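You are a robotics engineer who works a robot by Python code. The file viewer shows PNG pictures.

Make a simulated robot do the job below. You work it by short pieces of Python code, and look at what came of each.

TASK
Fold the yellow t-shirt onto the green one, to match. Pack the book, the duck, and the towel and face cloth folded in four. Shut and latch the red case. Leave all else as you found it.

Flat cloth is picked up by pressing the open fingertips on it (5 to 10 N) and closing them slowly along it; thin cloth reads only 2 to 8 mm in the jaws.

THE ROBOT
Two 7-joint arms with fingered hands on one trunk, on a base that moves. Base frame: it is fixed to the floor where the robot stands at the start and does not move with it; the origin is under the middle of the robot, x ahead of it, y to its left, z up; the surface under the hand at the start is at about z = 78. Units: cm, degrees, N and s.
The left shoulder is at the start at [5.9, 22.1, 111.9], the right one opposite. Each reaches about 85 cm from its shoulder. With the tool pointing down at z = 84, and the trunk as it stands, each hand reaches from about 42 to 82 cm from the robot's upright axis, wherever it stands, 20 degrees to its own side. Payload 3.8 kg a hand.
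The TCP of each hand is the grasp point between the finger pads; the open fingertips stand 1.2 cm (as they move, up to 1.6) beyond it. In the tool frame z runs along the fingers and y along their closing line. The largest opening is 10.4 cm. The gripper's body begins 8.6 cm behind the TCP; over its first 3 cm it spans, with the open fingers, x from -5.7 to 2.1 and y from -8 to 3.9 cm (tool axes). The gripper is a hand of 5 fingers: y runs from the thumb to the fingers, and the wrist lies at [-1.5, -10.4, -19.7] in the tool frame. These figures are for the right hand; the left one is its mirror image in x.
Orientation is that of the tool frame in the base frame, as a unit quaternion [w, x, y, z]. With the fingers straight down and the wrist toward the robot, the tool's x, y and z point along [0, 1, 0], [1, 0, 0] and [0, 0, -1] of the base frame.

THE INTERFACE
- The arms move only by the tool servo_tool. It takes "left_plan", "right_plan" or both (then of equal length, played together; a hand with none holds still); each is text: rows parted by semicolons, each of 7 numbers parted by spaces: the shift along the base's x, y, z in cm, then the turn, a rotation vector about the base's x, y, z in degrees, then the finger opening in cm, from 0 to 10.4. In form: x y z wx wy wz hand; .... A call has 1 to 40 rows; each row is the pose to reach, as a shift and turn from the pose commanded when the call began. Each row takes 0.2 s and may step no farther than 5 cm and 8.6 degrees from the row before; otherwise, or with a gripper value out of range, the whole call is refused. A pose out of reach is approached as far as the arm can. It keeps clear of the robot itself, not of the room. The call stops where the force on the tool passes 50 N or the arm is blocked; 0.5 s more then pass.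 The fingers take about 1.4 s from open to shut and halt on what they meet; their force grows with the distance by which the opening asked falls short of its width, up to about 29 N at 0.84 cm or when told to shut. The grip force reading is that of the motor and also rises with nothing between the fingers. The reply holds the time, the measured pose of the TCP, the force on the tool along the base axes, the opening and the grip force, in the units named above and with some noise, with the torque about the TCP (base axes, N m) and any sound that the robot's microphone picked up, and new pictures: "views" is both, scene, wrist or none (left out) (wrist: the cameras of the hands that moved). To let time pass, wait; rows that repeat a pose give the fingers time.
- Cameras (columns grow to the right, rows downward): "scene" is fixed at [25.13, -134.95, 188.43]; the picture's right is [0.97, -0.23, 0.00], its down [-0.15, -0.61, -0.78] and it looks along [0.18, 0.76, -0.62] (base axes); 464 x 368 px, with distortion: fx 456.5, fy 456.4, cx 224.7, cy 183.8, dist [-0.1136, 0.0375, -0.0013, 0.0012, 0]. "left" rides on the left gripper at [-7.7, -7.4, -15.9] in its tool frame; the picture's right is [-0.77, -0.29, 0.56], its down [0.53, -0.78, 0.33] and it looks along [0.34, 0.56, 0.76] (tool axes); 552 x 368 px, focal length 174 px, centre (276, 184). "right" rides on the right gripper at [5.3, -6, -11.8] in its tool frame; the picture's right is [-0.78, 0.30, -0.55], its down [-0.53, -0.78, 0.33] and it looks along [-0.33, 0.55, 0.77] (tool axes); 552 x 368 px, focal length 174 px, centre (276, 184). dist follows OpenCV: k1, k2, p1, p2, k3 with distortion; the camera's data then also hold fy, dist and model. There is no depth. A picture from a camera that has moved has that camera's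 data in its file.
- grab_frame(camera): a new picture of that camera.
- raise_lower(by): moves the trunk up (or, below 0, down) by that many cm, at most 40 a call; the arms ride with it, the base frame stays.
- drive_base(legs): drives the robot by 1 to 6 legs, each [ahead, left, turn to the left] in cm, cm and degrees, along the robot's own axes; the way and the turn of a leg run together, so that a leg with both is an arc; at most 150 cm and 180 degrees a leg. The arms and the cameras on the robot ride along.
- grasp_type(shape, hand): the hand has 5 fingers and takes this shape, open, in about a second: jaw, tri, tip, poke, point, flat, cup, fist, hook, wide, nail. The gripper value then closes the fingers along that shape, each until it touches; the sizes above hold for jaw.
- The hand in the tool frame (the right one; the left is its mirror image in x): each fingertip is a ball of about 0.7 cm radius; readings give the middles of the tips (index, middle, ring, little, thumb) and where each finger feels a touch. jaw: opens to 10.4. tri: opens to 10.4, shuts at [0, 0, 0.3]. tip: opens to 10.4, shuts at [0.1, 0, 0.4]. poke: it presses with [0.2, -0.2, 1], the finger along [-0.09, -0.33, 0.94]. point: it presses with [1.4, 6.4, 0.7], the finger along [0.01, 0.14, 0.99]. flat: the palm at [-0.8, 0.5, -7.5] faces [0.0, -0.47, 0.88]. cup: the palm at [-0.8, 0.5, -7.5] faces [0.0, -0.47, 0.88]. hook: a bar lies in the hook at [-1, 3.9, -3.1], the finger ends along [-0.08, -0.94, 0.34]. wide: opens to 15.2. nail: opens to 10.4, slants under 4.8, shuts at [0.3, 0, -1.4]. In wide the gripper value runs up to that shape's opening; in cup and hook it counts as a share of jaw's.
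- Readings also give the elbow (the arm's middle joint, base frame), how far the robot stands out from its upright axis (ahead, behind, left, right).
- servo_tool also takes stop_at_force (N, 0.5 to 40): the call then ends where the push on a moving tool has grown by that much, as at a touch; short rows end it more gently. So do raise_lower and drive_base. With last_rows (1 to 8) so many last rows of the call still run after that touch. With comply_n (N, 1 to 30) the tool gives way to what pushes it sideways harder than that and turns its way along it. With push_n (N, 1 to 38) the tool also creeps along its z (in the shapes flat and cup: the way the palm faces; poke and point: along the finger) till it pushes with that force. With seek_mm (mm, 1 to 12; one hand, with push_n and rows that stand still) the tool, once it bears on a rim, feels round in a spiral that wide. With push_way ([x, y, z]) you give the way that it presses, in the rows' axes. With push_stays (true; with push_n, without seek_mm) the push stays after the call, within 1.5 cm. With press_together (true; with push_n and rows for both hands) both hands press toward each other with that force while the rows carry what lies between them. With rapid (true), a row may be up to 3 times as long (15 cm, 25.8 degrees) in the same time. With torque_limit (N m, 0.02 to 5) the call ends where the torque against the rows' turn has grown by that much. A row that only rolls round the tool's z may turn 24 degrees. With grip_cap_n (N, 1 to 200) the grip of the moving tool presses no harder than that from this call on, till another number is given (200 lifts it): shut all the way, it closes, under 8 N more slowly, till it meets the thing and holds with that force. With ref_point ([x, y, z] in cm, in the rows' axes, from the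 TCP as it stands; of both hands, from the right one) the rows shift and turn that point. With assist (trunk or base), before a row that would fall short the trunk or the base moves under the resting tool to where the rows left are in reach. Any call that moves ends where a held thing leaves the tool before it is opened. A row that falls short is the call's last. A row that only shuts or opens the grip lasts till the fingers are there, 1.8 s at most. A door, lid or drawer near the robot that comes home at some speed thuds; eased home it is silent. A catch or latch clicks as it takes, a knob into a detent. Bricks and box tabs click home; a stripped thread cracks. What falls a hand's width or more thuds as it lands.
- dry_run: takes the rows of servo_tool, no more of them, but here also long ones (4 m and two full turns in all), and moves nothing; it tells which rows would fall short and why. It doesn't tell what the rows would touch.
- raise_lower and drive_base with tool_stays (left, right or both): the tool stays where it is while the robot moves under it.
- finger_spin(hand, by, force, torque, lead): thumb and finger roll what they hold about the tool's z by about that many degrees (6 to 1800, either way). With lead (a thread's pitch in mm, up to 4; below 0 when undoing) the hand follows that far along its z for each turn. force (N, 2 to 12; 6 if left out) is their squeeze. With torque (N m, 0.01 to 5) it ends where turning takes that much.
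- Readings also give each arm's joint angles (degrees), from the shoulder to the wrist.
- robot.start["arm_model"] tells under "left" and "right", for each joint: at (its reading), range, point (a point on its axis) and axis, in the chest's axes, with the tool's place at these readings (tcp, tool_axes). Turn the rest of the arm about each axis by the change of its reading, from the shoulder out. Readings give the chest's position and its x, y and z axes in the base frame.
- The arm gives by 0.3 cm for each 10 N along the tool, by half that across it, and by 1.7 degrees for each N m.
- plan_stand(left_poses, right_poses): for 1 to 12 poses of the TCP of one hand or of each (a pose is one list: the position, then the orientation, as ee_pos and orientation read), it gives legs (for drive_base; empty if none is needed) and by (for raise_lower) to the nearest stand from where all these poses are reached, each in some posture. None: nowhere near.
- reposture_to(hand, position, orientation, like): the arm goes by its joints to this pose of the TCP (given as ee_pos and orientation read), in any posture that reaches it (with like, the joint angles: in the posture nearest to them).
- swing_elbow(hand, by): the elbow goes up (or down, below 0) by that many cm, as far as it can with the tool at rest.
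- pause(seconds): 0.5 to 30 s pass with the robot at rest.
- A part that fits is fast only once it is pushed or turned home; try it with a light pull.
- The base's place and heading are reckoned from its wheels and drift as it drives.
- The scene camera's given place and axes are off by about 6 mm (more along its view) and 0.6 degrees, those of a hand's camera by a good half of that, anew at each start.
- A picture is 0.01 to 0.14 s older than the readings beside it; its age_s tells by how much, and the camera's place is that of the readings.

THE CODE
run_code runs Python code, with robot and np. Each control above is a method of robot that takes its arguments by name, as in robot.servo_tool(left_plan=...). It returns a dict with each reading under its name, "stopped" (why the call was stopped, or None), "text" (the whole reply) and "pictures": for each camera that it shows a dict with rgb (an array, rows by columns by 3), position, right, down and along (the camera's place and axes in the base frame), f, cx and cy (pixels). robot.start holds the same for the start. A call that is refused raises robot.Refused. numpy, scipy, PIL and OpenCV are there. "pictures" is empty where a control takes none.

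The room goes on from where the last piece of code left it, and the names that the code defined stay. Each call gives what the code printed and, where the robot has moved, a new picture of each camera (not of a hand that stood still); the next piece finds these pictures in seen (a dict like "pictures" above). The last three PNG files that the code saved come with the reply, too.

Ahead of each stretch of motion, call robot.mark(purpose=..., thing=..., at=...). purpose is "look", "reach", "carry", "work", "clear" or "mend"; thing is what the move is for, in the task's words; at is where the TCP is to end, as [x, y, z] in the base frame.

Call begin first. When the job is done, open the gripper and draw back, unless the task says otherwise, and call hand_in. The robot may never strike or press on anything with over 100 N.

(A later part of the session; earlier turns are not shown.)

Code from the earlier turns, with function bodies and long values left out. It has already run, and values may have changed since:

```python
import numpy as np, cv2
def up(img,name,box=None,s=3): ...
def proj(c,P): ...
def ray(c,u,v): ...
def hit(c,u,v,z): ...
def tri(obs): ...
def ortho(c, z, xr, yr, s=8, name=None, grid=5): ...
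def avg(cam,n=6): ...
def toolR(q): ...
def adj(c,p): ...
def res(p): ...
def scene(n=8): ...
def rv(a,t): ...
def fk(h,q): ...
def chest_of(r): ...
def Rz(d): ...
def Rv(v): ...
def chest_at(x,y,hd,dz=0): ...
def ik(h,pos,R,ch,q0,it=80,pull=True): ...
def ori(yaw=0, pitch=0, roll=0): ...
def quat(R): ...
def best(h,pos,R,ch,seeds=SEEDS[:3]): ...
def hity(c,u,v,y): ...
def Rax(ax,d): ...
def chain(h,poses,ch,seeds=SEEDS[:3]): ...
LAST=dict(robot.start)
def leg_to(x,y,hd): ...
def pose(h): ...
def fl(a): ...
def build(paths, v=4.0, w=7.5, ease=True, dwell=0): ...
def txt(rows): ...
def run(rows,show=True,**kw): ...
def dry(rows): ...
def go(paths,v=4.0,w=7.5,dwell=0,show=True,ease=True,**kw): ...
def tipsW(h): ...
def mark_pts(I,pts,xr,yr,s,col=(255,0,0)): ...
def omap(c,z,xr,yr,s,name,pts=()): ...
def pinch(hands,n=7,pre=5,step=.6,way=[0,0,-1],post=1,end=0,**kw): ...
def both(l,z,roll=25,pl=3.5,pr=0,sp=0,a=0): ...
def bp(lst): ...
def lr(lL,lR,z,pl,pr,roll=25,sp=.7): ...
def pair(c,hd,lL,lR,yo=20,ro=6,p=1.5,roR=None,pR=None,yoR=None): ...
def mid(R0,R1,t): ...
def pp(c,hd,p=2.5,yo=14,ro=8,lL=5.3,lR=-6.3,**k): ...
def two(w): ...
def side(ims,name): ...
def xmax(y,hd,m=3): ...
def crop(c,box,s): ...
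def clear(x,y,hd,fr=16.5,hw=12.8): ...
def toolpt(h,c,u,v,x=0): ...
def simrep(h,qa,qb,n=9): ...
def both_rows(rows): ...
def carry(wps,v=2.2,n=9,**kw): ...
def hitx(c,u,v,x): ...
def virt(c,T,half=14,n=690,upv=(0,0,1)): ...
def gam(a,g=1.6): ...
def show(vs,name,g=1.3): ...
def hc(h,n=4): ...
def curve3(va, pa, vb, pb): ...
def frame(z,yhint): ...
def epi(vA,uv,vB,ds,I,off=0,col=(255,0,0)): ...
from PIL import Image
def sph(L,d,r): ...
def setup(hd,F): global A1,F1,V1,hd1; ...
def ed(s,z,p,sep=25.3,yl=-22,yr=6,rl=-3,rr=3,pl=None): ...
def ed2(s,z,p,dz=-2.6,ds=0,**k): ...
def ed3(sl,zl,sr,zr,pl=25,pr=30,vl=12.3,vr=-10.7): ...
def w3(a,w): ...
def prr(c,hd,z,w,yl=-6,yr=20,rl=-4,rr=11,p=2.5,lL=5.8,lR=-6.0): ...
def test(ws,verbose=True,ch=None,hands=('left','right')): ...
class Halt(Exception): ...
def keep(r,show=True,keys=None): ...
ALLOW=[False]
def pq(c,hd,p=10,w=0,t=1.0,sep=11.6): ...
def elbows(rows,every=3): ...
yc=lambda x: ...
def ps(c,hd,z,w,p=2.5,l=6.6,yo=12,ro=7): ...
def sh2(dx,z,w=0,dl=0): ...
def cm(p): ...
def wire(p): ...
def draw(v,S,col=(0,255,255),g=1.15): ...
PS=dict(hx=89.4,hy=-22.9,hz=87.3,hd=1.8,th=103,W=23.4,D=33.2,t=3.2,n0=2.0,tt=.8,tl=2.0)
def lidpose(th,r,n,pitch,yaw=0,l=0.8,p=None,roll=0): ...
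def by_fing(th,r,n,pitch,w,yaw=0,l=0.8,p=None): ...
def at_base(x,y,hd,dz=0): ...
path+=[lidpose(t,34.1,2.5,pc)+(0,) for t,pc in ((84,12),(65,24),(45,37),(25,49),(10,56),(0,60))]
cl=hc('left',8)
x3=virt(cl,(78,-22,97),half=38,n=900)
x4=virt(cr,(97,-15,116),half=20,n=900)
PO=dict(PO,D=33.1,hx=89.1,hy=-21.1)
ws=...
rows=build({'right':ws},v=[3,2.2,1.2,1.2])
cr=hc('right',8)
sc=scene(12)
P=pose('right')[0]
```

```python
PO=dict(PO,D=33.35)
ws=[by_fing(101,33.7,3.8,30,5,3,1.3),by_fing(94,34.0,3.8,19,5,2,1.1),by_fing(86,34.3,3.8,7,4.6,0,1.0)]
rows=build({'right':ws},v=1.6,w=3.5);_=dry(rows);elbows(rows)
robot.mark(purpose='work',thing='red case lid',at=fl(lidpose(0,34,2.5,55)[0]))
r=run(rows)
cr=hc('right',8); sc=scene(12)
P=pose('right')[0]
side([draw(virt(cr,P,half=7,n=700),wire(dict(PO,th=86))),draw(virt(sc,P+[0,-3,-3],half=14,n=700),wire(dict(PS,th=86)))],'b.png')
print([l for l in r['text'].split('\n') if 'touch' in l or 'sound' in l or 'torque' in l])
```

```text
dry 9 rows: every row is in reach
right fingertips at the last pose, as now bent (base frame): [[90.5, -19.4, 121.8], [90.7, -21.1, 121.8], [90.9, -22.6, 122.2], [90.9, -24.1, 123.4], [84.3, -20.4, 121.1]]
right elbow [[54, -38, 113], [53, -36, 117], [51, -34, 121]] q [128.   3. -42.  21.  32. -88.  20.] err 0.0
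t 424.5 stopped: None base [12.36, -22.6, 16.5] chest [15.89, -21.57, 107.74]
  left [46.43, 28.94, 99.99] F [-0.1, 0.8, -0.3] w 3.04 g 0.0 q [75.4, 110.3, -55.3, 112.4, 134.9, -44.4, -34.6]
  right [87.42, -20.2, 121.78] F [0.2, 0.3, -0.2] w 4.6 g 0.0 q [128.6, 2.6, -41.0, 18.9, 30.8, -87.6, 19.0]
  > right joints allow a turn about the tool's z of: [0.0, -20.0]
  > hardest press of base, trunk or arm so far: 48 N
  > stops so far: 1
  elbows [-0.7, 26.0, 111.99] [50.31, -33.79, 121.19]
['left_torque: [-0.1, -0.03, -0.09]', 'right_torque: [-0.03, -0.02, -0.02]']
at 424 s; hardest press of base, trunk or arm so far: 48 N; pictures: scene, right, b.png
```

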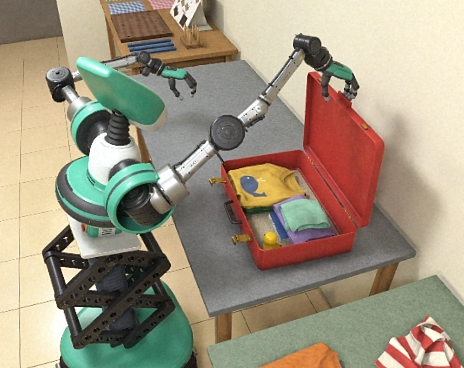

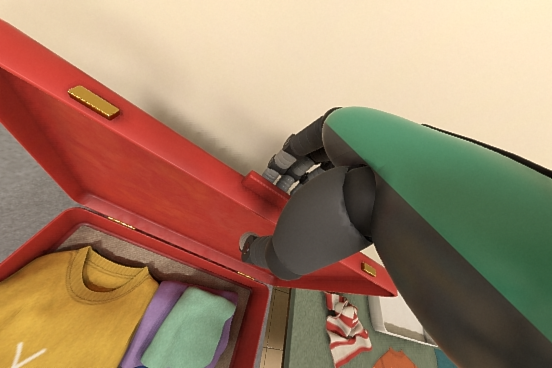

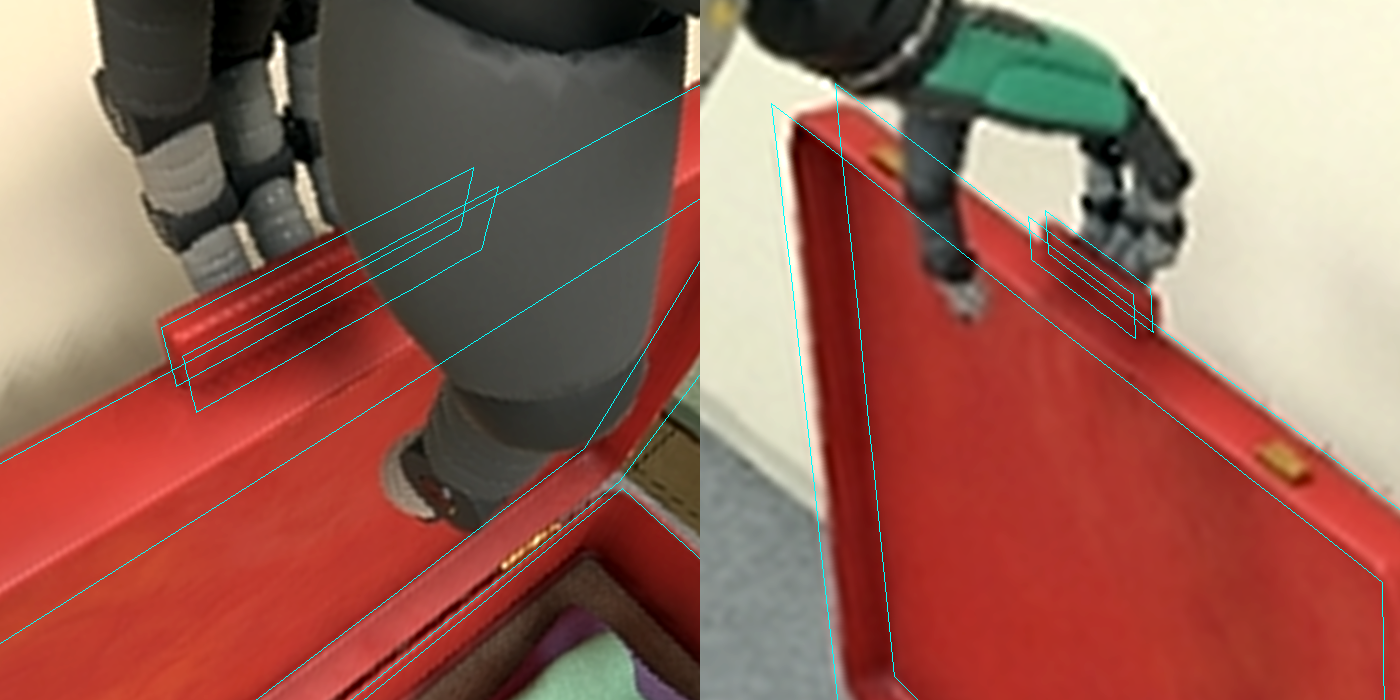

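```python
vq=virt(cr,P,half=7,n=700)
def lidco(X,p):
    Ld,B=cm(p);O=Ld(0,0,0);return np.array([(X-O)@(Ld(*e)-O) for e in np.eye(3)])
def on_r(v,u,w,r,p):
    o=lidco(np.array(v['position']),p);d=lidco(np.array(v['position'])+ray(v,u,w),p)-o
    return (o+d*(r-o[0])/d[0]).round(2)
p87=dict(PO,th=87)
print('rim',[on_r(vq,*u,33.35,p87) for u in ((0,586),(200,466),(400,345))])
print('outer',[on_r(vq,*u,33.35,p87) for u in ((0,456),(160,372))])
print('tab top back',[on_r(vq,*u,35.35,p87) for u in ((160,320),(330,232))],'front',on_r(vq,178,345,35.35,p87),'base',on_r(vq,190,392,33.35,p87))
print('tips',[lidco(t,p87).round(2) for t in tipsW('right')])
up(cr['rgb'],'a.png',box=(225,135,325,225),s=9)
side([draw(virt(cr,(85,-12,100),half=22,n=900,upv=(1,0,1)),wire(dict(PO,th=87.3,t=2.7)))],'b.png')
```

```text
rim [array([33.35,  8.56,  0.36]), array([33.35,  4.55,  0.34]), array([33.35, -0.51,  0.33])]
outer [array([33.35,  7.57,  2.82]), array([33.35,  4.1 ,  2.77])]
tab top back [array([35.35,  3.92,  2.4 ]), array([35.35, -0.11,  2.44])] front [35.35  3.94  1.68] base [33.35  3.84  1.96]
tips [array([34.32,  1.6 ,  3.22]), array([ 3.428e+01, -1.000e-02,  3.190e+00]), array([34.67, -1.65,  3.18]), array([35.9 , -3.21,  3.25]), array([34.02,  0.93, -2.94])]
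at 424 s; hardest press of base, trunk or arm so far: 48 N; pictures: a.png, b.png
```

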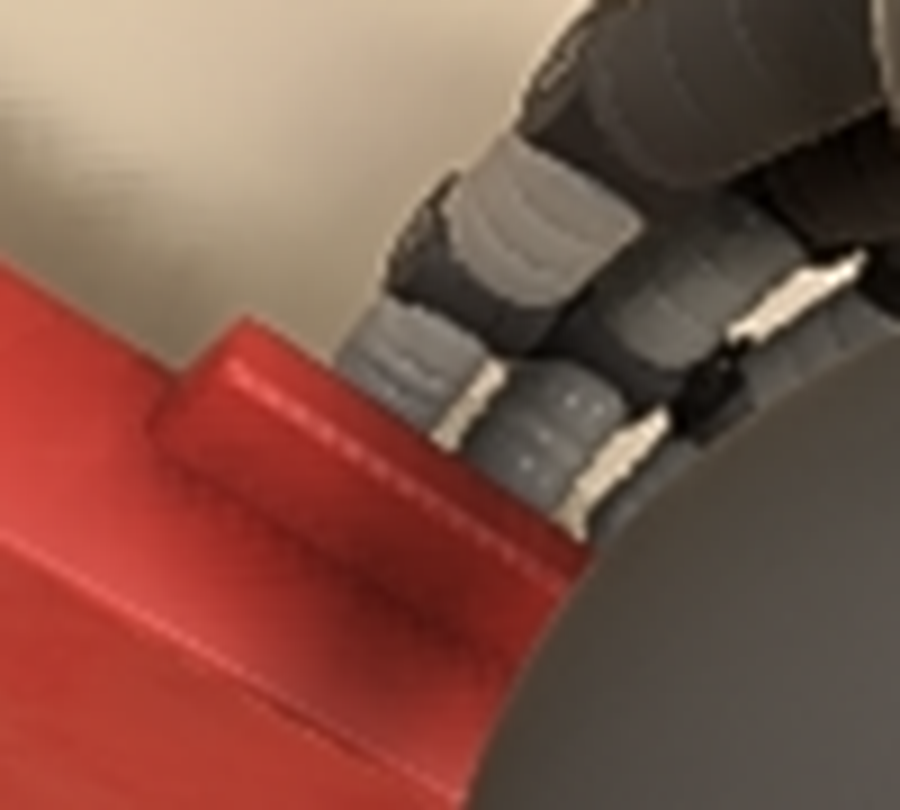

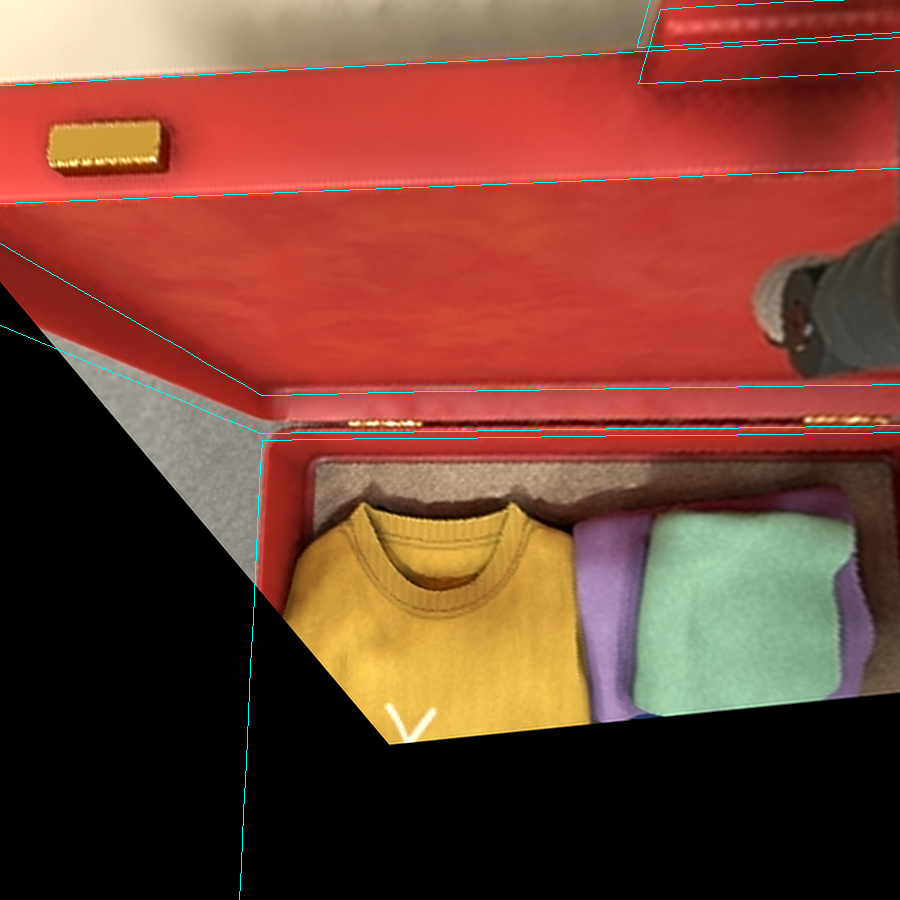

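```python
PO=dict(PO,hx=89.6,t=2.45,n0=1.62,tt=.8,tl=1.7,th=86.7)
print([lidco(t,PO).round(2) for t in tipsW('right')])
a=by_fing(85.2,34.4,3.0,5.5,4.0,0,1.0);b=by_fing(84.3,34.4,3.05,6,2.4,0,1.0);c=by_fing(83.8,34.4,3.1,6.5,0.8,0,1.0)
rows=build({'right':[a,b,c,(c[0],c[1],0)]},v=.6,w=3.5,ease=False);_=dry(rows)
r=run(rows,grip_cap_n=12)
cr=hc('right',8)
P=pose('right')[0]
side([draw(virt(cr,P,half=5,n=700),wire(dict(PO,th=83.8)))],'b.png')
print([lidco(t,dict(PO,th=83.8)).round(2) for t in tipsW('right')])
print([l for l in r['text'].split('\n') if 'touch' in l or 'sound' in l or 'torque' in l])
```

```text
[array([34.33,  1.64,  2.9 ]), array([3.429e+01, 3.000e-02, 2.870e+00]), array([34.68, -1.61,  2.86]), array([35.91, -3.17,  2.94]), array([34.06,  0.97, -3.26])]
dry 4 rows: right hand would fall short: row 3, 4 (row 3: the arm is stretched; short by 0.5 cm and 0.0 degrees; the last pose is in reach with the trunk moved by 5.0 cm; with assist the robot looks for a place from which the rows are in reach)
right fingertips at the last pose, as now bent (base frame): [[90.7, -19.4, 122.0], [90.8, -21.1, 122.0], [90.9, -22.7, 122.3], [91.1, -24.2, 123.6], [84.7, -20.5, 121.4]]
t 425.5 stopped: None base [12.36, -22.61, 16.5] chest [15.88, -21.57, 107.74]
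  left [46.43, 28.93, 100.01] F [-0.2, 1.0, -0.4] w 3.04 g 0.0 q [75.4, 110.3, -55.3, 112.4, 134.9, -44.4, -34.6]
  right [87.16, -20.3, 121.9] F [0.1, 0.4, -0.2] w 2.65 g 11.5 q [131.1, 0.7, -40.7, 13.1, 31.1, -86.3, 17.5]
  > right_touch: [[0.6, 1.04, 0.14], -, -, -, -]
  > right hand out of reach, approached as far as the arm can: row 3 (row 3: the arm is stretched; short by 0.5 cm and 0.0 degrees)
  > right joints allow a turn about the tool's z of: [0.0, -10.0]
  > hardest press of base, trunk or arm so far: 48 N
  > stops so far: 1
  elbows [-0.7, 26.0, 111.99] [49.31, -33.01, 122.31]
[array([34.5 ,  1.55,  3.  ]), array([34.3 , -0.13,  3.43]), array([34.57, -1.75,  3.24]), array([35.85, -3.2 ,  3.63]), array([34.7 ,  1.13,  0.58])]
['left_torque: [-0.11, -0.05, -0.1]', 'right_torque: [-0.04, -0.04, -0.04]', 'right_touch: [[0.6, 1.04, 0.14], -, -, -, -]']
at 426 s; hardest press of base, trunk or arm so far: 48 N; pictures: scene, right, b.png
```

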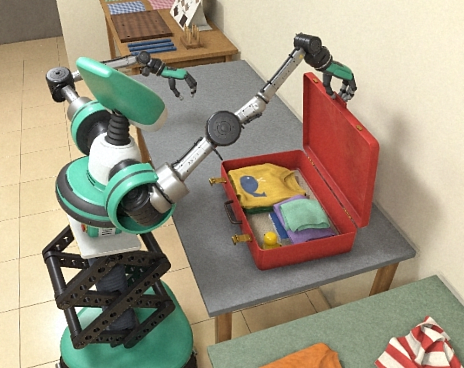

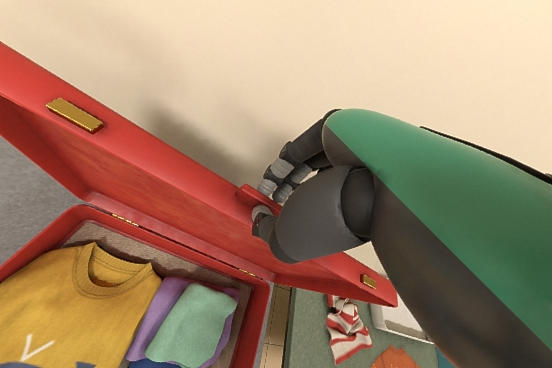

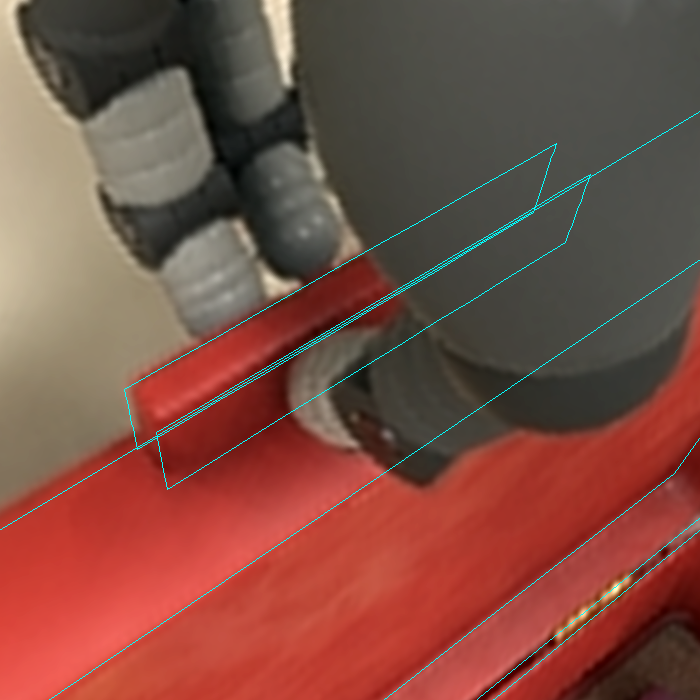

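```python
ws=[lidpose(t,34.6,2.0,pc,l=1.0)+(0,) for t,pc in ((82.5,8),(76,13),(70,18),(64,23))]
rows=build({'right':ws},v=1.5,w=3.5);_=dry(rows);elbows(rows)
r=run(rows)
cr=hc('right',8)
P=pose('right')[0]
side([draw(virt(cr,P,half=5,n=700),wire(dict(PO,th=64)))],'b.png')
print([lidco(t,dict(PO,th=64)).round(2) for t in tipsW('right')])
```

```text
dry 10 rows: every row is in reach
right fingertips at the last pose, as now bent (base frame): [[77.6, -20.4, 119.7], [78.1, -22.1, 119.9], [78.1, -23.7, 119.9], [77.8, -25.2, 121.2], [75.5, -21.1, 119.1]]
right elbow [[54, -38, 115], [55, -42, 111], [55, -44, 108], [55, -45, 108]] q [ 101.   26.  -39.   96.   29. -109.   42.] err 0.0
t 428.1 stopped: None base [12.36, -22.6, 16.5] chest [15.85, -21.5, 107.64]
  left [46.4, 28.96, 100.01] F [-0.1, 1.0, -0.4] w 3.04 g 0.1 q [75.5, 110.3, -55.1, 112.4, 134.9, -44.6, -34.6]
  right [75.99, -21.02, 119.32] F [-1.4, 3.5, 2.0] w 1.43 g 12.1 q [102.6, 27.6, -40.6, 96.4, 31.0, -107.8, 43.7]
  > right_touch: [[0.55, 0.75, 0.26], [-1.09, 0.67, 0.36], [-2.78, 0.72, 0.11], -, [0.19, -0.17, -0.09]]
  > right joints allow a turn about the tool's z of: [100.0, -120.0]
  > hardest press of base, trunk or arm so far: 48 N
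  > stops so far: 1
  elbows [-0.7, 26.0, 111.9] [55.01, -45.31, 108.5]
[array([34.33,  1.67,  3.05]), array([ 3.437e+01, -1.000e-02,  3.190e+00]), array([34.64, -1.69,  3.19]), array([35.93, -3.09,  2.99]), array([34.65,  1.31,  1.23])]
at 428 s; hardest press of base, trunk or arm so far: 48 N; pictures: scene, right, b.png
```

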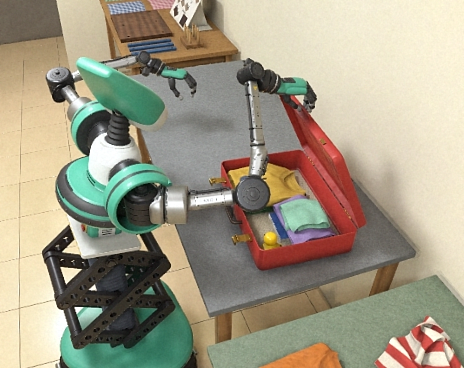

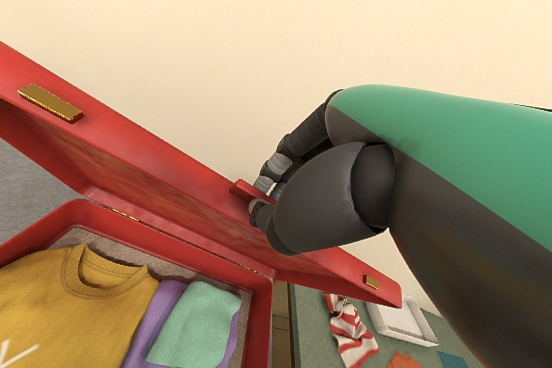

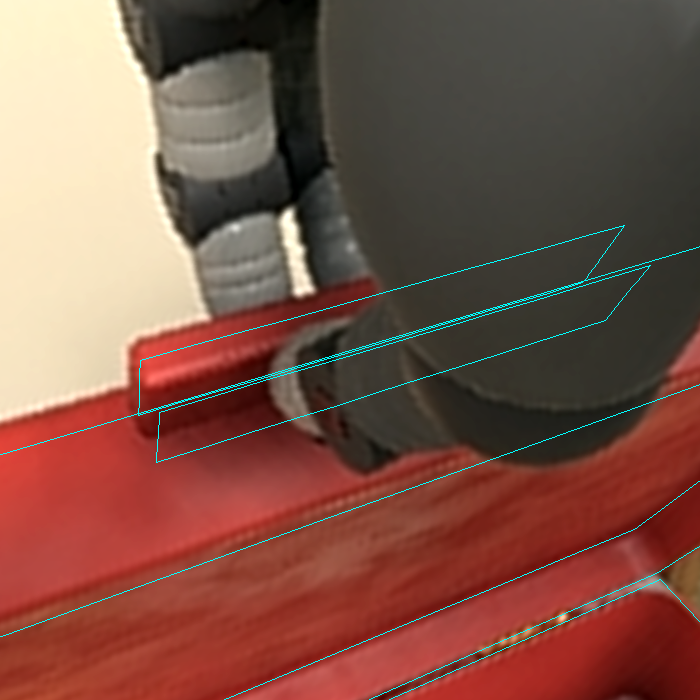

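```python
r=keep(robot.drive_base(legs=[[-13,0,0]],tool_stays='right'))
cr=hc('right',8)
P=pose('right')[0]
side([draw(virt(cr,P,half=5,n=700),wire(dict(PO,th=64.4))),draw(virt(cr,(85,-14,92),half=26,n=700,upv=(1,0,1)),wire(dict(PO,th=64.4)))],'b.png')
print([lidco(t,dict(PO,th=64)).round(2) for t in tipsW('right')])
```

```text
t 431.4 stopped: None base [0.08, -26.12, 17.1] chest [3.46, -25.27, 107.61]
  left [33.85, 25.28, 100.01] F [-0.1, 1.0, -0.4] w 3.04 g 0.0 q [75.6, 110.4, -55.1, 112.4, 134.9, -44.6, -34.5]
  right [76.12, -20.91, 119.35] F [-1.5, 1.9, 1.4] w 1.43 g 12.4 q [110.5, 15.3, -45.6, 59.0, 26.4, -85.8, 34.9]
  > right_touch: [[0.66, 0.66, 0.29], [-1.06, 0.58, 0.31], [-2.8, 0.75, 0.09], -, [0.12, -0.07, -0.02]]
  > hardest press of base, trunk or arm so far: 48 N
  > stops so far: 1
  elbows [-13.29, 22.22, 111.89] [42.32, -42.59, 112.19]
[array([34.29,  1.77,  3.18]), array([34.33,  0.09,  3.32]), array([34.45, -1.64,  3.23]), array([35.89, -2.99,  3.13]), array([34.73,  1.29,  1.36])]
at 431 s; hardest press of base, trunk or arm so far: 48 N; pictures: scene, left, b.png
```

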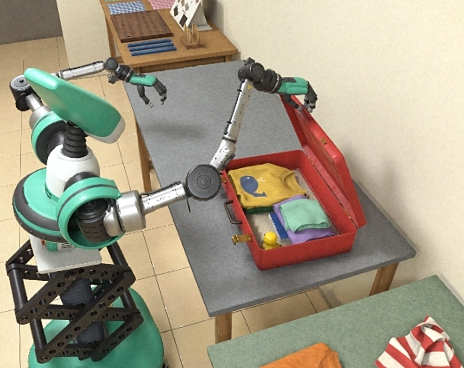

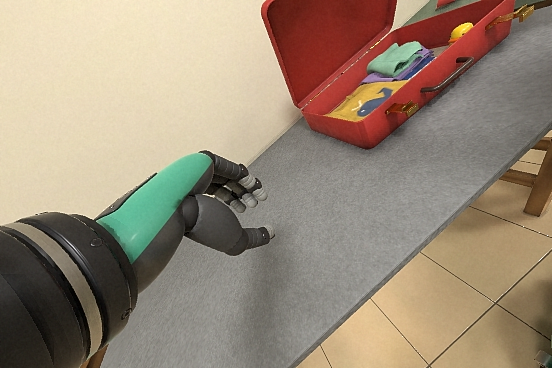

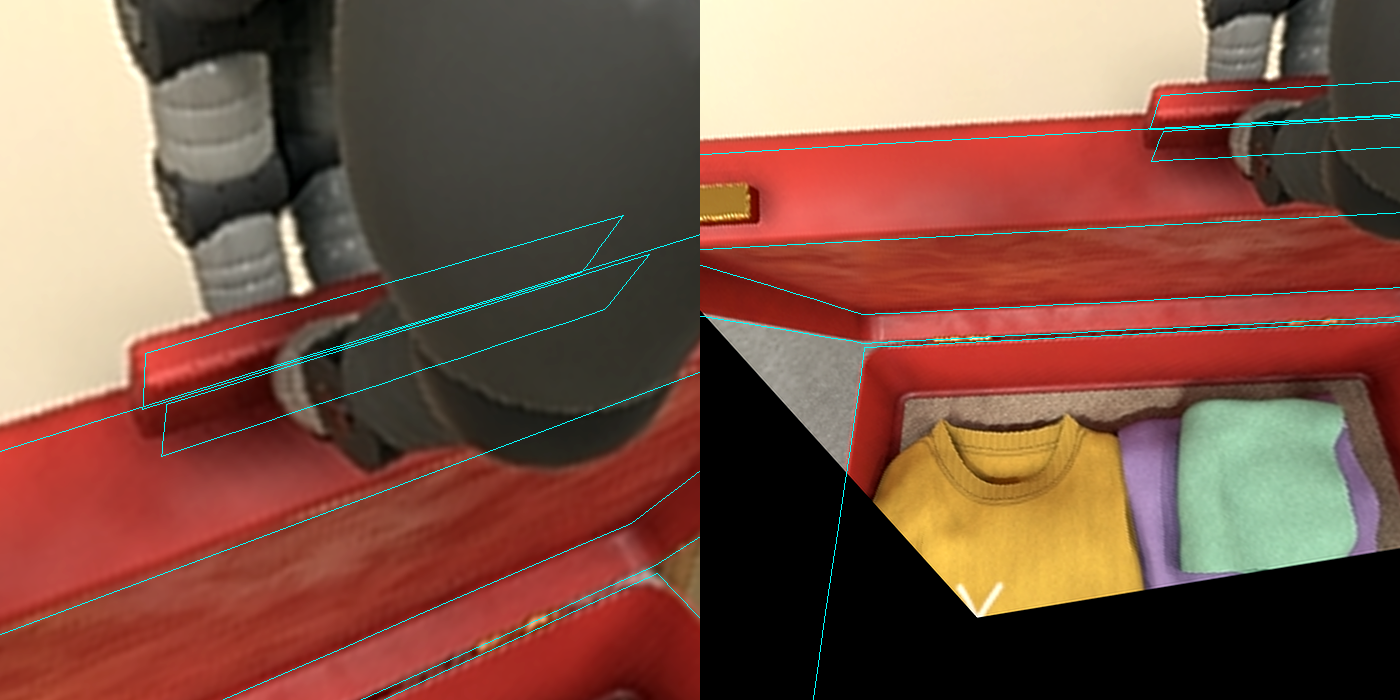

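```python
PO=dict(PO,hd=3.9,hy=-21.05)
ws=[lidpose(t,r_,2.1,pc,l=1.05)+(0,) for t,pc,r_ in ((58,28,34.6),(51,33.5,34.55),(44,39,34.5),(37,44,34.45),(29,49.5,34.4),(20,54.5,34.3))]
rows=build({'right':ws},v=1.9,w=3.5);_=dry(rows);elbows(rows)
r=run(rows)
cr=hc('right',8);sc=scene(10)
P=pose('right')[0]
side([draw(virt(cr,P,half=5,n=700),wire(dict(PO,th=20.3))),draw(virt(cr,(60,-16,89),half=18,n=700),wire(dict(PO,th=20.3)))],'b.png')
print([lidco(t,dict(PO,th=20)).round(2) for t in tipsW('right')])
```

```text
dry 15 rows: every row is in reach
right fingertips at the last pose, as now bent (base frame): [[59.0, -21.5, 101.8], [59.1, -23.2, 101.9], [59.1, -24.9, 102.0], [58.0, -26.4, 102.6], [57.7, -22.1, 100.5]]
right elbow [[43, -47, 108], [42, -50, 104], [41, -53, 100], [40, -56, 98], [38, -57, 96]] q [ 72.  44. -65. 133. -19. -94.  74.] err 0.0
t 434.7 stopped: None base [0.08, -26.12, 17.1] chest [3.25, -25.33, 107.72]
  left [33.68, 25.22, 100.1] F [-0.2, 1.0, -0.2] w 3.04 g 0.0 q [75.5, 110.3, -55.2, 112.4, 134.9, -44.5, -34.6]
  right [57.53, -22.23, 101.33] F [-9.9, -0.5, 2.9] w 1.29 g 12.0 q [70.9, 43.7, -64.4, 133.7, -19.1, -94.1, 73.0]
  > right_touch: [[0.62, 0.69, 0.34], [-1.07, 0.76, 0.41], [-2.83, 0.68, 0.34], -, [0.17, -0.3, -0.18]]
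  > right joints allow a turn about the tool's z of: [90.0, -290.0]
  > hardest press of base, trunk or arm so far: 48 N
  > stops so far: 1
  elbows [-13.3, 22.2, 112.02] [37.88, -57.11, 95.41]
[array([34.37,  1.59,  3.23]), array([34.3 , -0.1 ,  3.45]), array([34.58, -1.81,  3.38]), array([35.84, -3.19,  3.61]), array([35.02,  1.07,  1.43])]
at 435 s; hardest press of base, trunk or arm so far: 48 N; pictures: scene, right, b.png
```

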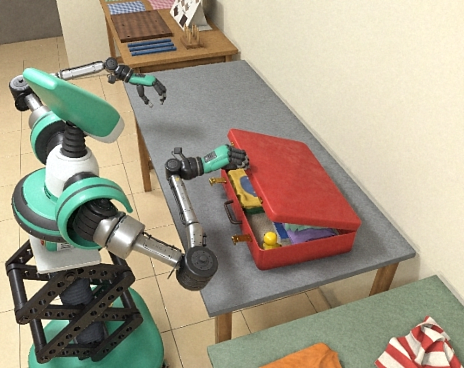

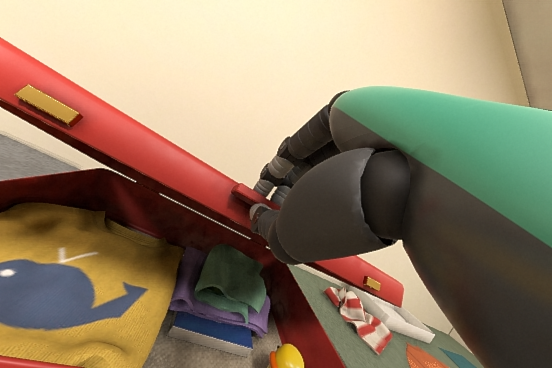

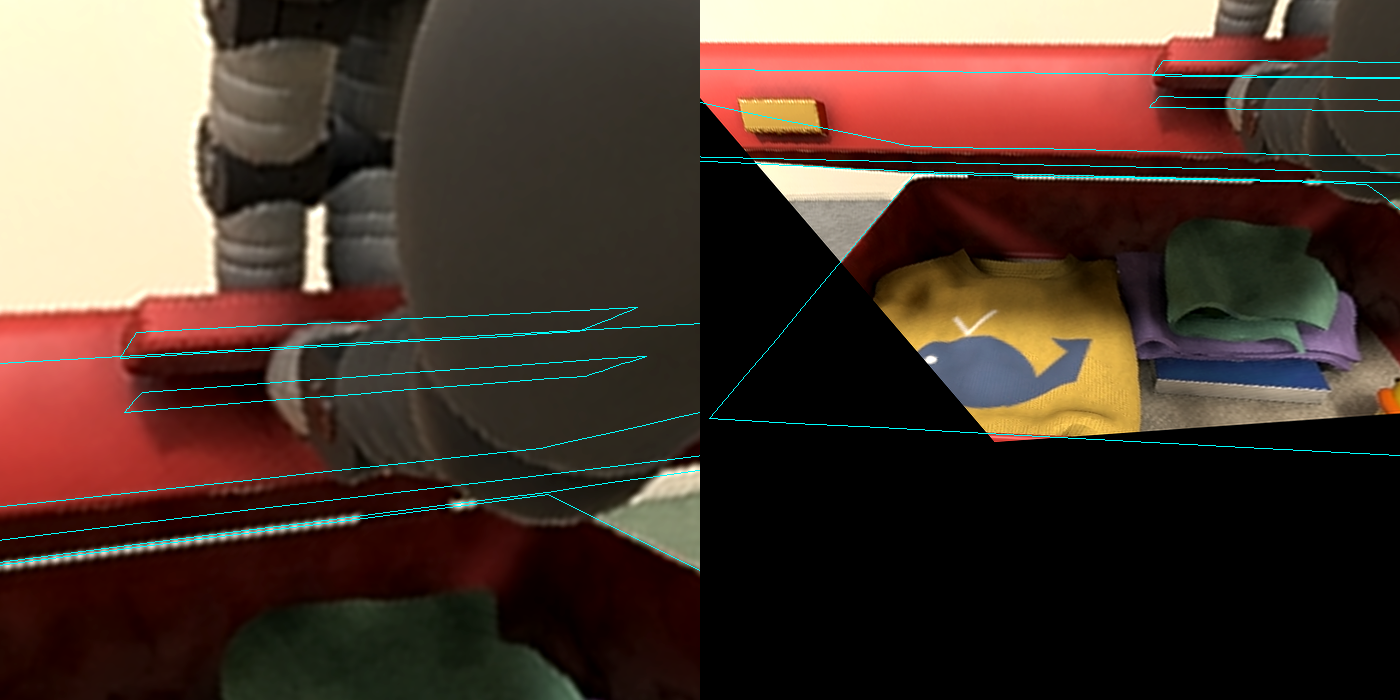

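```python
ws=[lidpose(t,r_,2.1,pc,l=1.05)+(0,) for t,pc,r_ in ((17,55.5,34.55),(11,58,34.62),(5,60,34.65),(1.5,61,34.65))]
rows=build({'right':ws},v=1.2,w=3.5);_=dry(rows);elbows(rows,2)
print(ws[-1][0])
```

```text
dry 11 rows: every row is in reach
right fingertips at the last pose, as now bent (base frame): [[56.3, -21.7, 90.8], [56.5, -23.4, 91.0], [56.4, -25.1, 91.0], [55.3, -26.6, 91.5], [55.3, -22.2, 89.3]]
right elbow [[37, -57, 95], [37, -58, 94], [36, -58, 93], [35, -58, 92], [35, -58, 92], [35, -58, 91]] q [ 60.  45. -80. 129. -45. -93.  88.] err 0.0
[ 55.02551417 -22.35461483  90.30631164]
at 435 s; hardest press of base, trunk or arm so far: 48 N; pictures: scene
```

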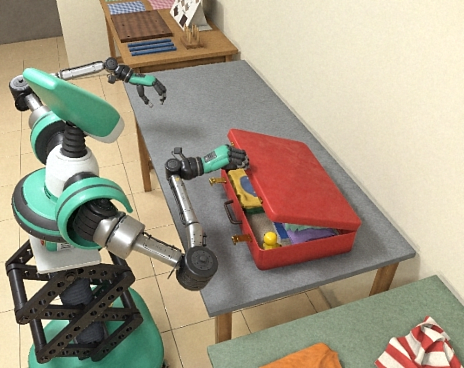

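```python
r=run(rows)
assert LAST['right_elbow'][2]>88
ALLOW[0]=True
r=run({'right':np.array([[0,0,-.3*k,0,0,0,0] for k in range(1,7)])},stop_at_force=4)
ALLOW[0]=False
cr=hc('right',8);sc=scene(12);cl=hc('left',6)
show([virt(cr,(56,-14,87),half=11,n=640),virt(sc,(60,-28,86),half=20,n=640),virt(cl,(56,-14,86),half=14,n=640)],'a.png',g=1.1)
```

```text
t 437.3 stopped: None base [0.09, -26.12, 17.1] chest [3.29, -25.3, 107.61]
  left [33.7, 25.23, 100.11] F [-0.1, 1.1, -0.2] w 3.04 g 0.0 q [75.6, 110.4, -55.1, 112.4, 134.9, -44.6, -34.5]
  right [54.95, -22.28, 90.17] F [-12.6, -0.2, 0.0] w 1.22 g 12.0 q [60.0, 44.6, -80.1, 129.0, -45.2, -93.7, 87.6]
  > right_touch: [[0.54, 0.46, 0.59], [-0.93, 1.14, 0.89], [-2.82, 0.4, 0.31], -, [0.11, -0.82, -0.1]]
  > right joints allow a turn about the tool's z of: [110.0, -320.0]
  > hardest press of base, trunk or arm so far: 48 N
  > stops so far: 1
  elbows [-13.31, 22.2, 111.91] [34.99, -58.11, 91.3]
t 438.7 stopped: stopped in row 4 (right hand): the force on the tool changed by as much as was asked; the commanded pose now lies on the row's line, as far along as the tool got base [0.11, -26.12, 17.1] chest [3.4, -25.31, 107.59]
  left [33.8, 25.24, 100.07] F [-0.1, 0.9, -0.2] w 3.04 g 0.2 q [75.6, 110.4, -55.1, 112.4, 134.9, -44.6, -34.5]
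  right [54.81, -22.35, 89.49] F [-5.5, 0.2, -0.2] w 1.15 g 12.2 q [59.0, 44.3, -80.7, 128.4, -47.2, -93.8, 88.2]
  > right_touch: [[0.6, 0.71, 0.59], [-1.14, 1.17, 0.9], [-2.76, 0.46, 0.3], -, [0.11, -0.57, -0.11]]
  > right joints allow a turn about the tool's z of: [110.0, -320.0]
  > hardest press of base, trunk or arm so far: 48 N
  > stops so far: 1
  > stopped in row 4 (right hand): the force on the tool changed by as much as was asked; the commanded pose now lies on the row's line, as far along as the tool got
  elbows [-13.21, 22.2, 111.9] [34.78, -58.1, 90.91]
at 439 s; hardest press of base, trunk or arm so far: 48 N; pictures: scene, right, a.png
```

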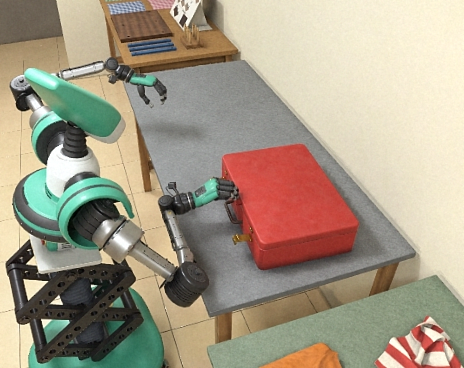

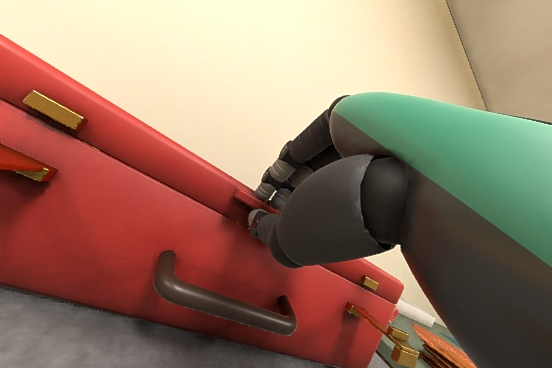

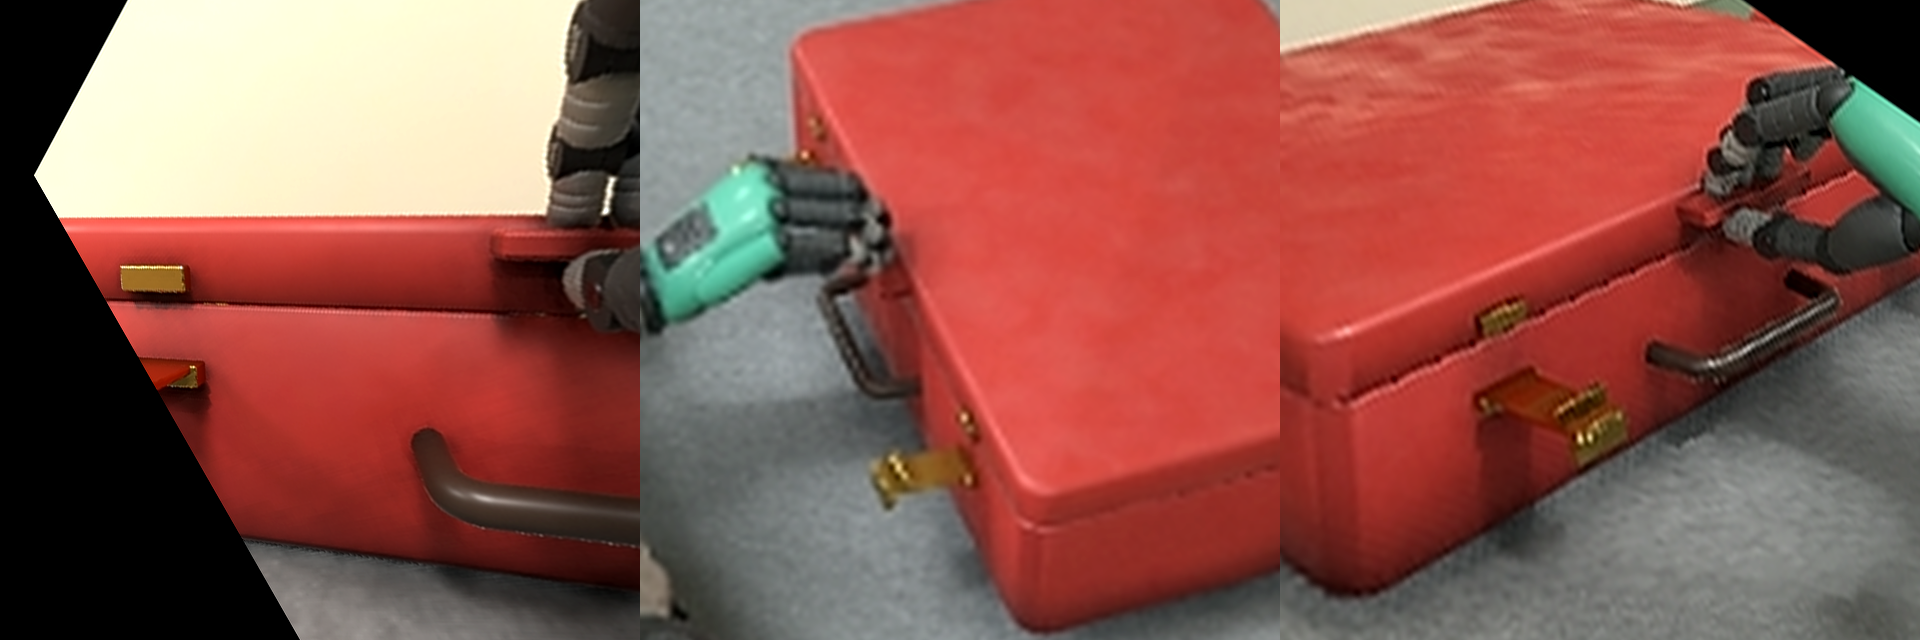

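```python
cr=hc('right',12);sc=scene(16);cl=hc('left',12)
p0=dict(PO,th=0)
ya=virt(cl,(52.5,-8.5,85.5),half=5.5,n=640);yb=virt(cr,(54,-38,85),half=6,n=640);yc_=virt(cr,(55,-9,86.5),half=5,n=640);yd=virt(sc,(54,-38,85),half=6,n=640)
show([ya,yb,yc_],'a.png',g=1.2);show([yd],'b.png',g=1.1)
def on_k(v,u,w,k,val,p=p0):
    o=lidco(np.array(v['position']),p);d=lidco(np.array(v['position'])+ray(v,u,w),p)-o
    return (o+d*(val-o[k])/d[k]).round(2)
print([lidco(t,p0).round(2) for t in tipsW('right')])
```

```text
[array([34.02,  1.61,  2.9 ]), array([ 3.398e+01, -3.000e-02,  3.100e+00]), array([34.38, -1.76,  3.07]), array([35.41, -3.12,  3.75]), array([35.23,  1.2 ,  1.08])]
at 439 s; hardest press of base, trunk or arm so far: 48 N; pictures: a.png, b.png
```

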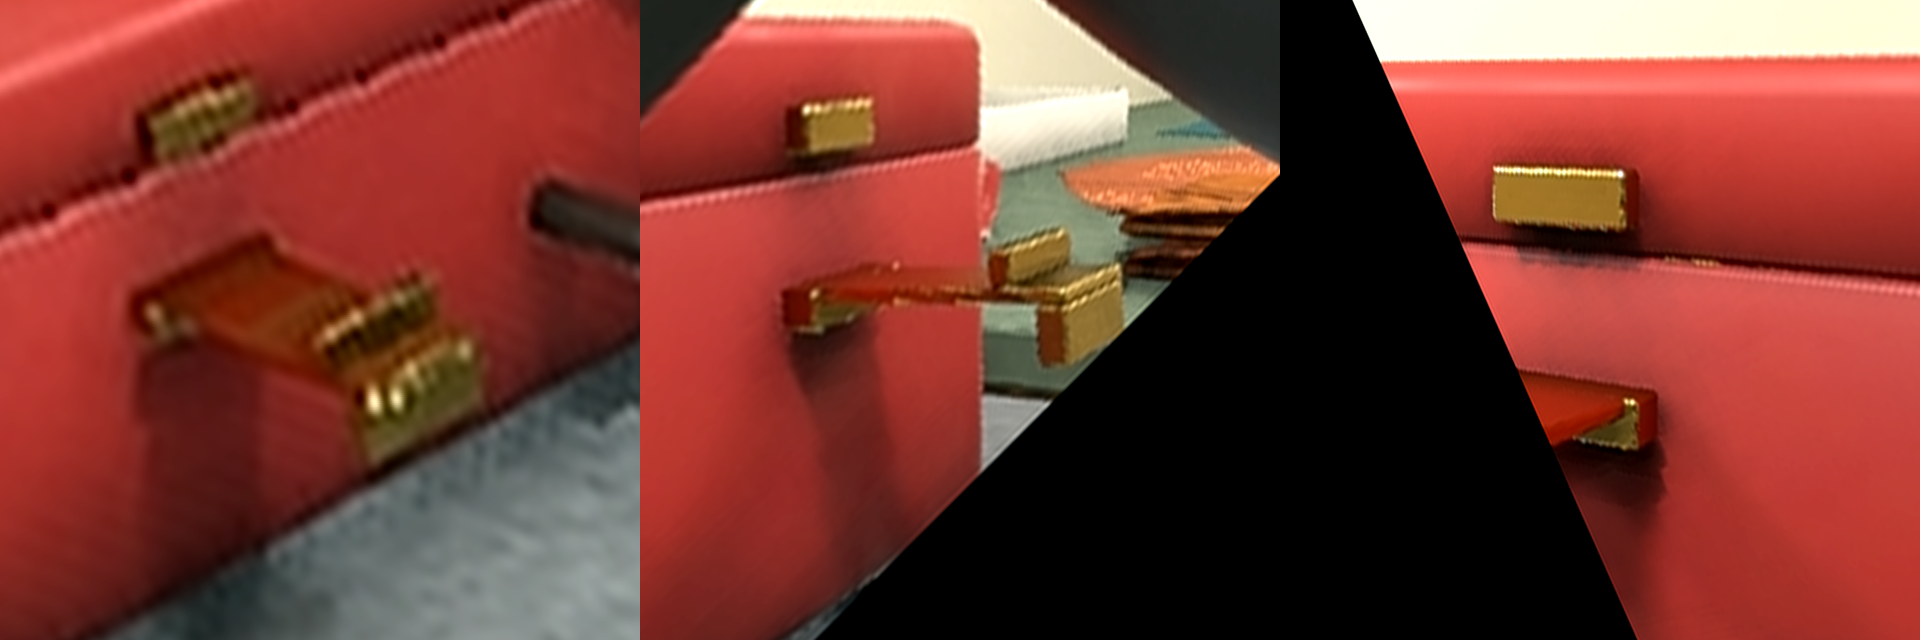

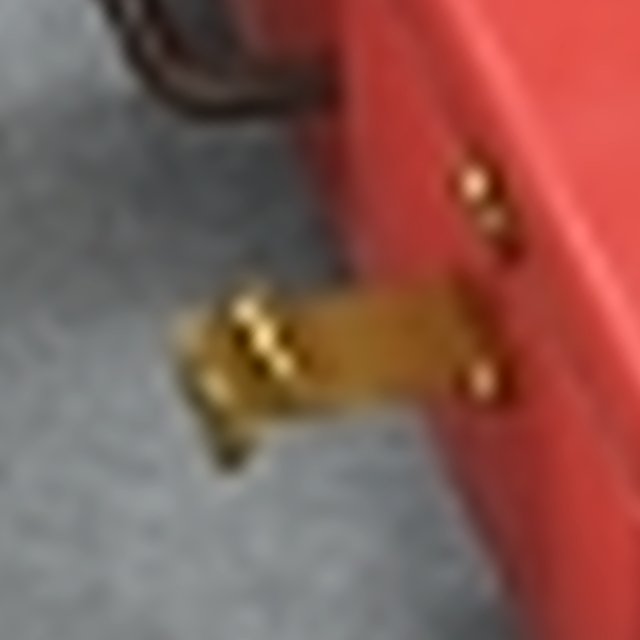

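```python
print('wall check (left+right cams): keeper R top',lidco(tri([(ya,250,82),(yc_,1625-1280,170)])[0],p0).round(2),'pivot R top',lidco(tri([(ya,268,238),(yc_,1655-1280,392)])[0],p0).round(2))
print('handle root',lidco(tri([(ya,540,205),(virt(cr,(56,-14,87),half=11,n=640),428,443)])[0],p0).round(2))
for D in (33.35,):
    a=on_k(ya,133,300,0,D);b=on_k(ya,268,238,0,D);print('L pivot block at wall',a,b,'right cam',on_k(yc_,1655-1280,392,0,D))
    l=a[1]-.2
    for nm,u in (('plate root',(152,312)),('tip top',(368,392)),('lip bottom',(375,462)),('nub top',(322,338))):print('  ',nm,on_k(ya,*u,1,l))
    a=on_k(yb,785-640,292,0,D);print('R pivot block at wall',a,on_k(yb,785-640,330,0,D));l=a[1]-.2
    for nm,u in (('plate root',(818-640,294)),('tip top',(1060-640,297)),('lip bottom out',(1062-640,365)),('lip bottom in',(1041-640,362)),('lip top in',(1040-640,305)),('nub top',(1005-640,252))):print('  ',nm,on_k(yb,*u,1,l))
    print('R keeper',on_k(yb,788-640,107,0,D),on_k(yb,788-640,152,0,D),'L keeper',on_k(yc_,1638-1280,172,0,D),on_k(yc_,1638-1280,228,0,D),on_k(yc_,1494-1280,167,0,D+.5))
    print('seam',on_k(yb,100,190,0,D),on_k(yc_,450,265,0,D),on_k(ya,300,103,0,D),'top',on_k(yb,200,18,0,D),on_k(yc_,400,57,0,D))
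```

```text
wall check (left+right cams): keeper R top [33.42 14.11  1.49] pivot R top [33.28 13.6  -1.94]
handle root [32.57  5.45 -4.67]
L pivot block at wall [33.35 16.87 -1.86] [33.35 13.67 -1.86] right cam [33.35 13.58 -1.95]
   plate root [33.62 16.67 -2.07]
   tip top [39.   16.67 -1.26]
   lip bottom [39.18 16.67 -2.53]
   nub top [37.92 16.67 -0.71]
R pivot block at wall [ 33.35 -13.57  -1.91] [ 33.35 -13.53  -2.65]
   plate root [ 33.97 -13.77  -1.93]
   tip top [ 39.01 -13.77  -1.51]
   lip bottom out [ 39.07 -13.77  -2.72]
   lip bottom in [ 38.67 -13.77  -2.71]
   lip top in [ 38.63 -13.77  -1.69]
   nub top [ 37.94 -13.77  -0.81]
R keeper [ 33.35 -13.84   1.59] [ 33.35 -13.8    0.75] L keeper [33.35 13.91  1.49] [33.35 13.9   0.64] [33.85 16.22  1.51]
seam [ 33.35 -12.28   0.19] [33.35 12.37  0.19] [33.35 12.86  0.58] top [ 33.35 -15.69   3.25] [33.35 13.24  3.18]
at 439 s; hardest press of base, trunk or arm so far: 48 N; pictures: none, as the robot has not moved
```

```python
def thumb_at(h,r_,l,n,pitch=68,w=9,yaw=0):
    Ld,B=cm(p0);R=ori(p0['hd']+yaw,pitch,0)
    return Ld(r_,l,n)-R@np.array([0,-.8-w/2,.25]),R,w
Rp,RR=pose('right');Lp,LR=pose('left')
Rw=[(Rp+[-.6,0,0],RR,3.0),(Rp+[-4,-.3,0.3],RR,4.5),thumb_at('right',42.5,-8,0,65,7.5),thumb_at('right',41.8,-15.15,-4.0)]
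Lt=thumb_at('left',41.8,15.15,-4.0)
Lw=[(Lp+[1.5,-1,0],LR,3.3),(Lp+[7,-6,-1],mid(LR,Lt[1],.2),4.5),((47,2,93.5),mid(LR,Lt[1],.75),7.5),Lt]
rows=build({'left':Lw,'right':Rw},v=[.8,2.5,3.5,2.6]);_=dry(rows);elbows(rows)
```

```text
dry 17 rows: right hand would fall short: row 11, 12, 13, 14, 15 (row 11: joint 4 at its end (1 is at the shoulder); short by 1.1 cm and 0.0 degrees; another posture of the arm reaches the last pose; with assist the robot looks for a place from which the rows are in reach)
left fingertips at the last pose, as now bent (base frame): [[49.9, -9.2, 90.1], [49.8, -7.5, 90.1], [49.4, -5.8, 90.4], [48.2, -4.4, 91.0], [48.1, -8.7, 86.0]]
right fingertips at the last pose, as now bent (base frame): [[51.6, -38.3, 89.1], [51.8, -39.9, 89.3], [51.5, -41.6, 89.2], [50.6, -43.1, 89.7], [50.7, -38.8, 87.2]]
left elbow [[-12, 23, 112], [-10, 24, 111], [-7, 25, 107], [2, 26, 101], [9, 23, 95], [12, 20, 92]] q [ 64.  46. -92. 126. -59. -74. 103.] err 0.0
right elbow [[35, -58, 91], [34, -58, 90], [33, -62, 92], [30, -68, 96], [27, -71, 100], [26, -71, 101]] q [ 50.  81. -89. 142. -65. -91. 113.] err 0.0
at 439 s; hardest press of base, trunk or arm so far: 48 N; pictures: scene
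```

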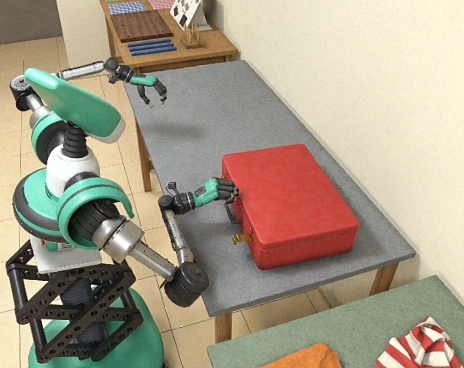

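```python
for yw,pc in ((-15,68),(-25,68),(-22,74)):
    Rw=[(Rp+[-.6,0,0],RR,3.0),(Rp+[-3.5,-.3,0.3],RR,4.5),thumb_at('right',41.2,-8.5,-0.5,(pc+61)/2,7.5,yw*.6),thumb_at('right',41.0,-15.15+.6,-4.2,pc,9,yw)]
    rows=build({'left':Lw,'right':Rw},v=[.8,2.5,3.5,2.6]);print(yw,pc);_=dry(rows);elbows({'right':rows['right']})
```

```text
-15 68
dry 17 rows: every row is in reach
left fingertips at the last pose, as now bent (base frame): [[49.9, -9.2, 90.1], [49.8, -7.5, 90.1], [49.4, -5.8, 90.4], [48.2, -4.4, 91.0], [48.1, -8.7, 86.0]]
right fingertips at the last pose, as now bent (base frame): [[52.4, -38.3, 88.9], [52.2, -39.9, 89.1], [51.5, -41.5, 89.0], [50.2, -42.6, 89.5], [51.5, -38.5, 87.0]]
right elbow [[35, -58, 91], [34, -58, 90], [33, -61, 91], [31, -65, 94], [30, -67, 95], [29, -67, 95]] q [  49.   67.  -85.  138.  -60. -107.   99.] err 0.0
-25 68
dry 17 rows: every row is in reach
left fingertips at the last pose, as now bent (base frame): [[49.9, -9.2, 90.1], [49.8, -7.5, 90.1], [49.4, -5.8, 90.4], [48.2, -4.4, 91.0], [48.1, -8.7, 86.0]]
right fingertips at the last pose, as now bent (base frame): [[52.4, -38.7, 88.9], [51.9, -40.2, 89.1], [50.9, -41.7, 89.0], [49.4, -42.6, 89.5], [51.4, -38.8, 87.0]]
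right elbow [[35, -58, 91], [34, -58, 90], [34, -59, 91], [32, -63, 92], [31, -64, 92], [29, -65, 92]] q [  44.   58.  -77.  134.  -62. -114.   90.] err 0.18
-22 74
dry 17 rows: every row is in reach
left fingertips at the last pose, as now bent (base frame): [[49.9, -9.2, 90.1], [49.8, -7.5, 90.1], [49.4, -5.8, 90.4], [48.2, -4.4, 91.0], [48.1, -8.7, 86.0]]
right fingertips at the last pose, as now bent (base frame): [[51.8, -38.4, 89.1], [51.4, -39.9, 89.3], [50.5, -41.4, 89.2], [49.0, -42.4, 89.6], [51.0, -38.5, 87.1]]
right elbow [[35, -58, 91], [34, -58, 90], [33, -60, 91], [32, -63, 92], [31, -65, 93], [30, -65, 92]] q [  47.   59.  -84.  132.  -68. -114.   93.] err 0.14
at 439 s; hardest press of base, trunk or arm so far: 48 N; pictures: scene
```

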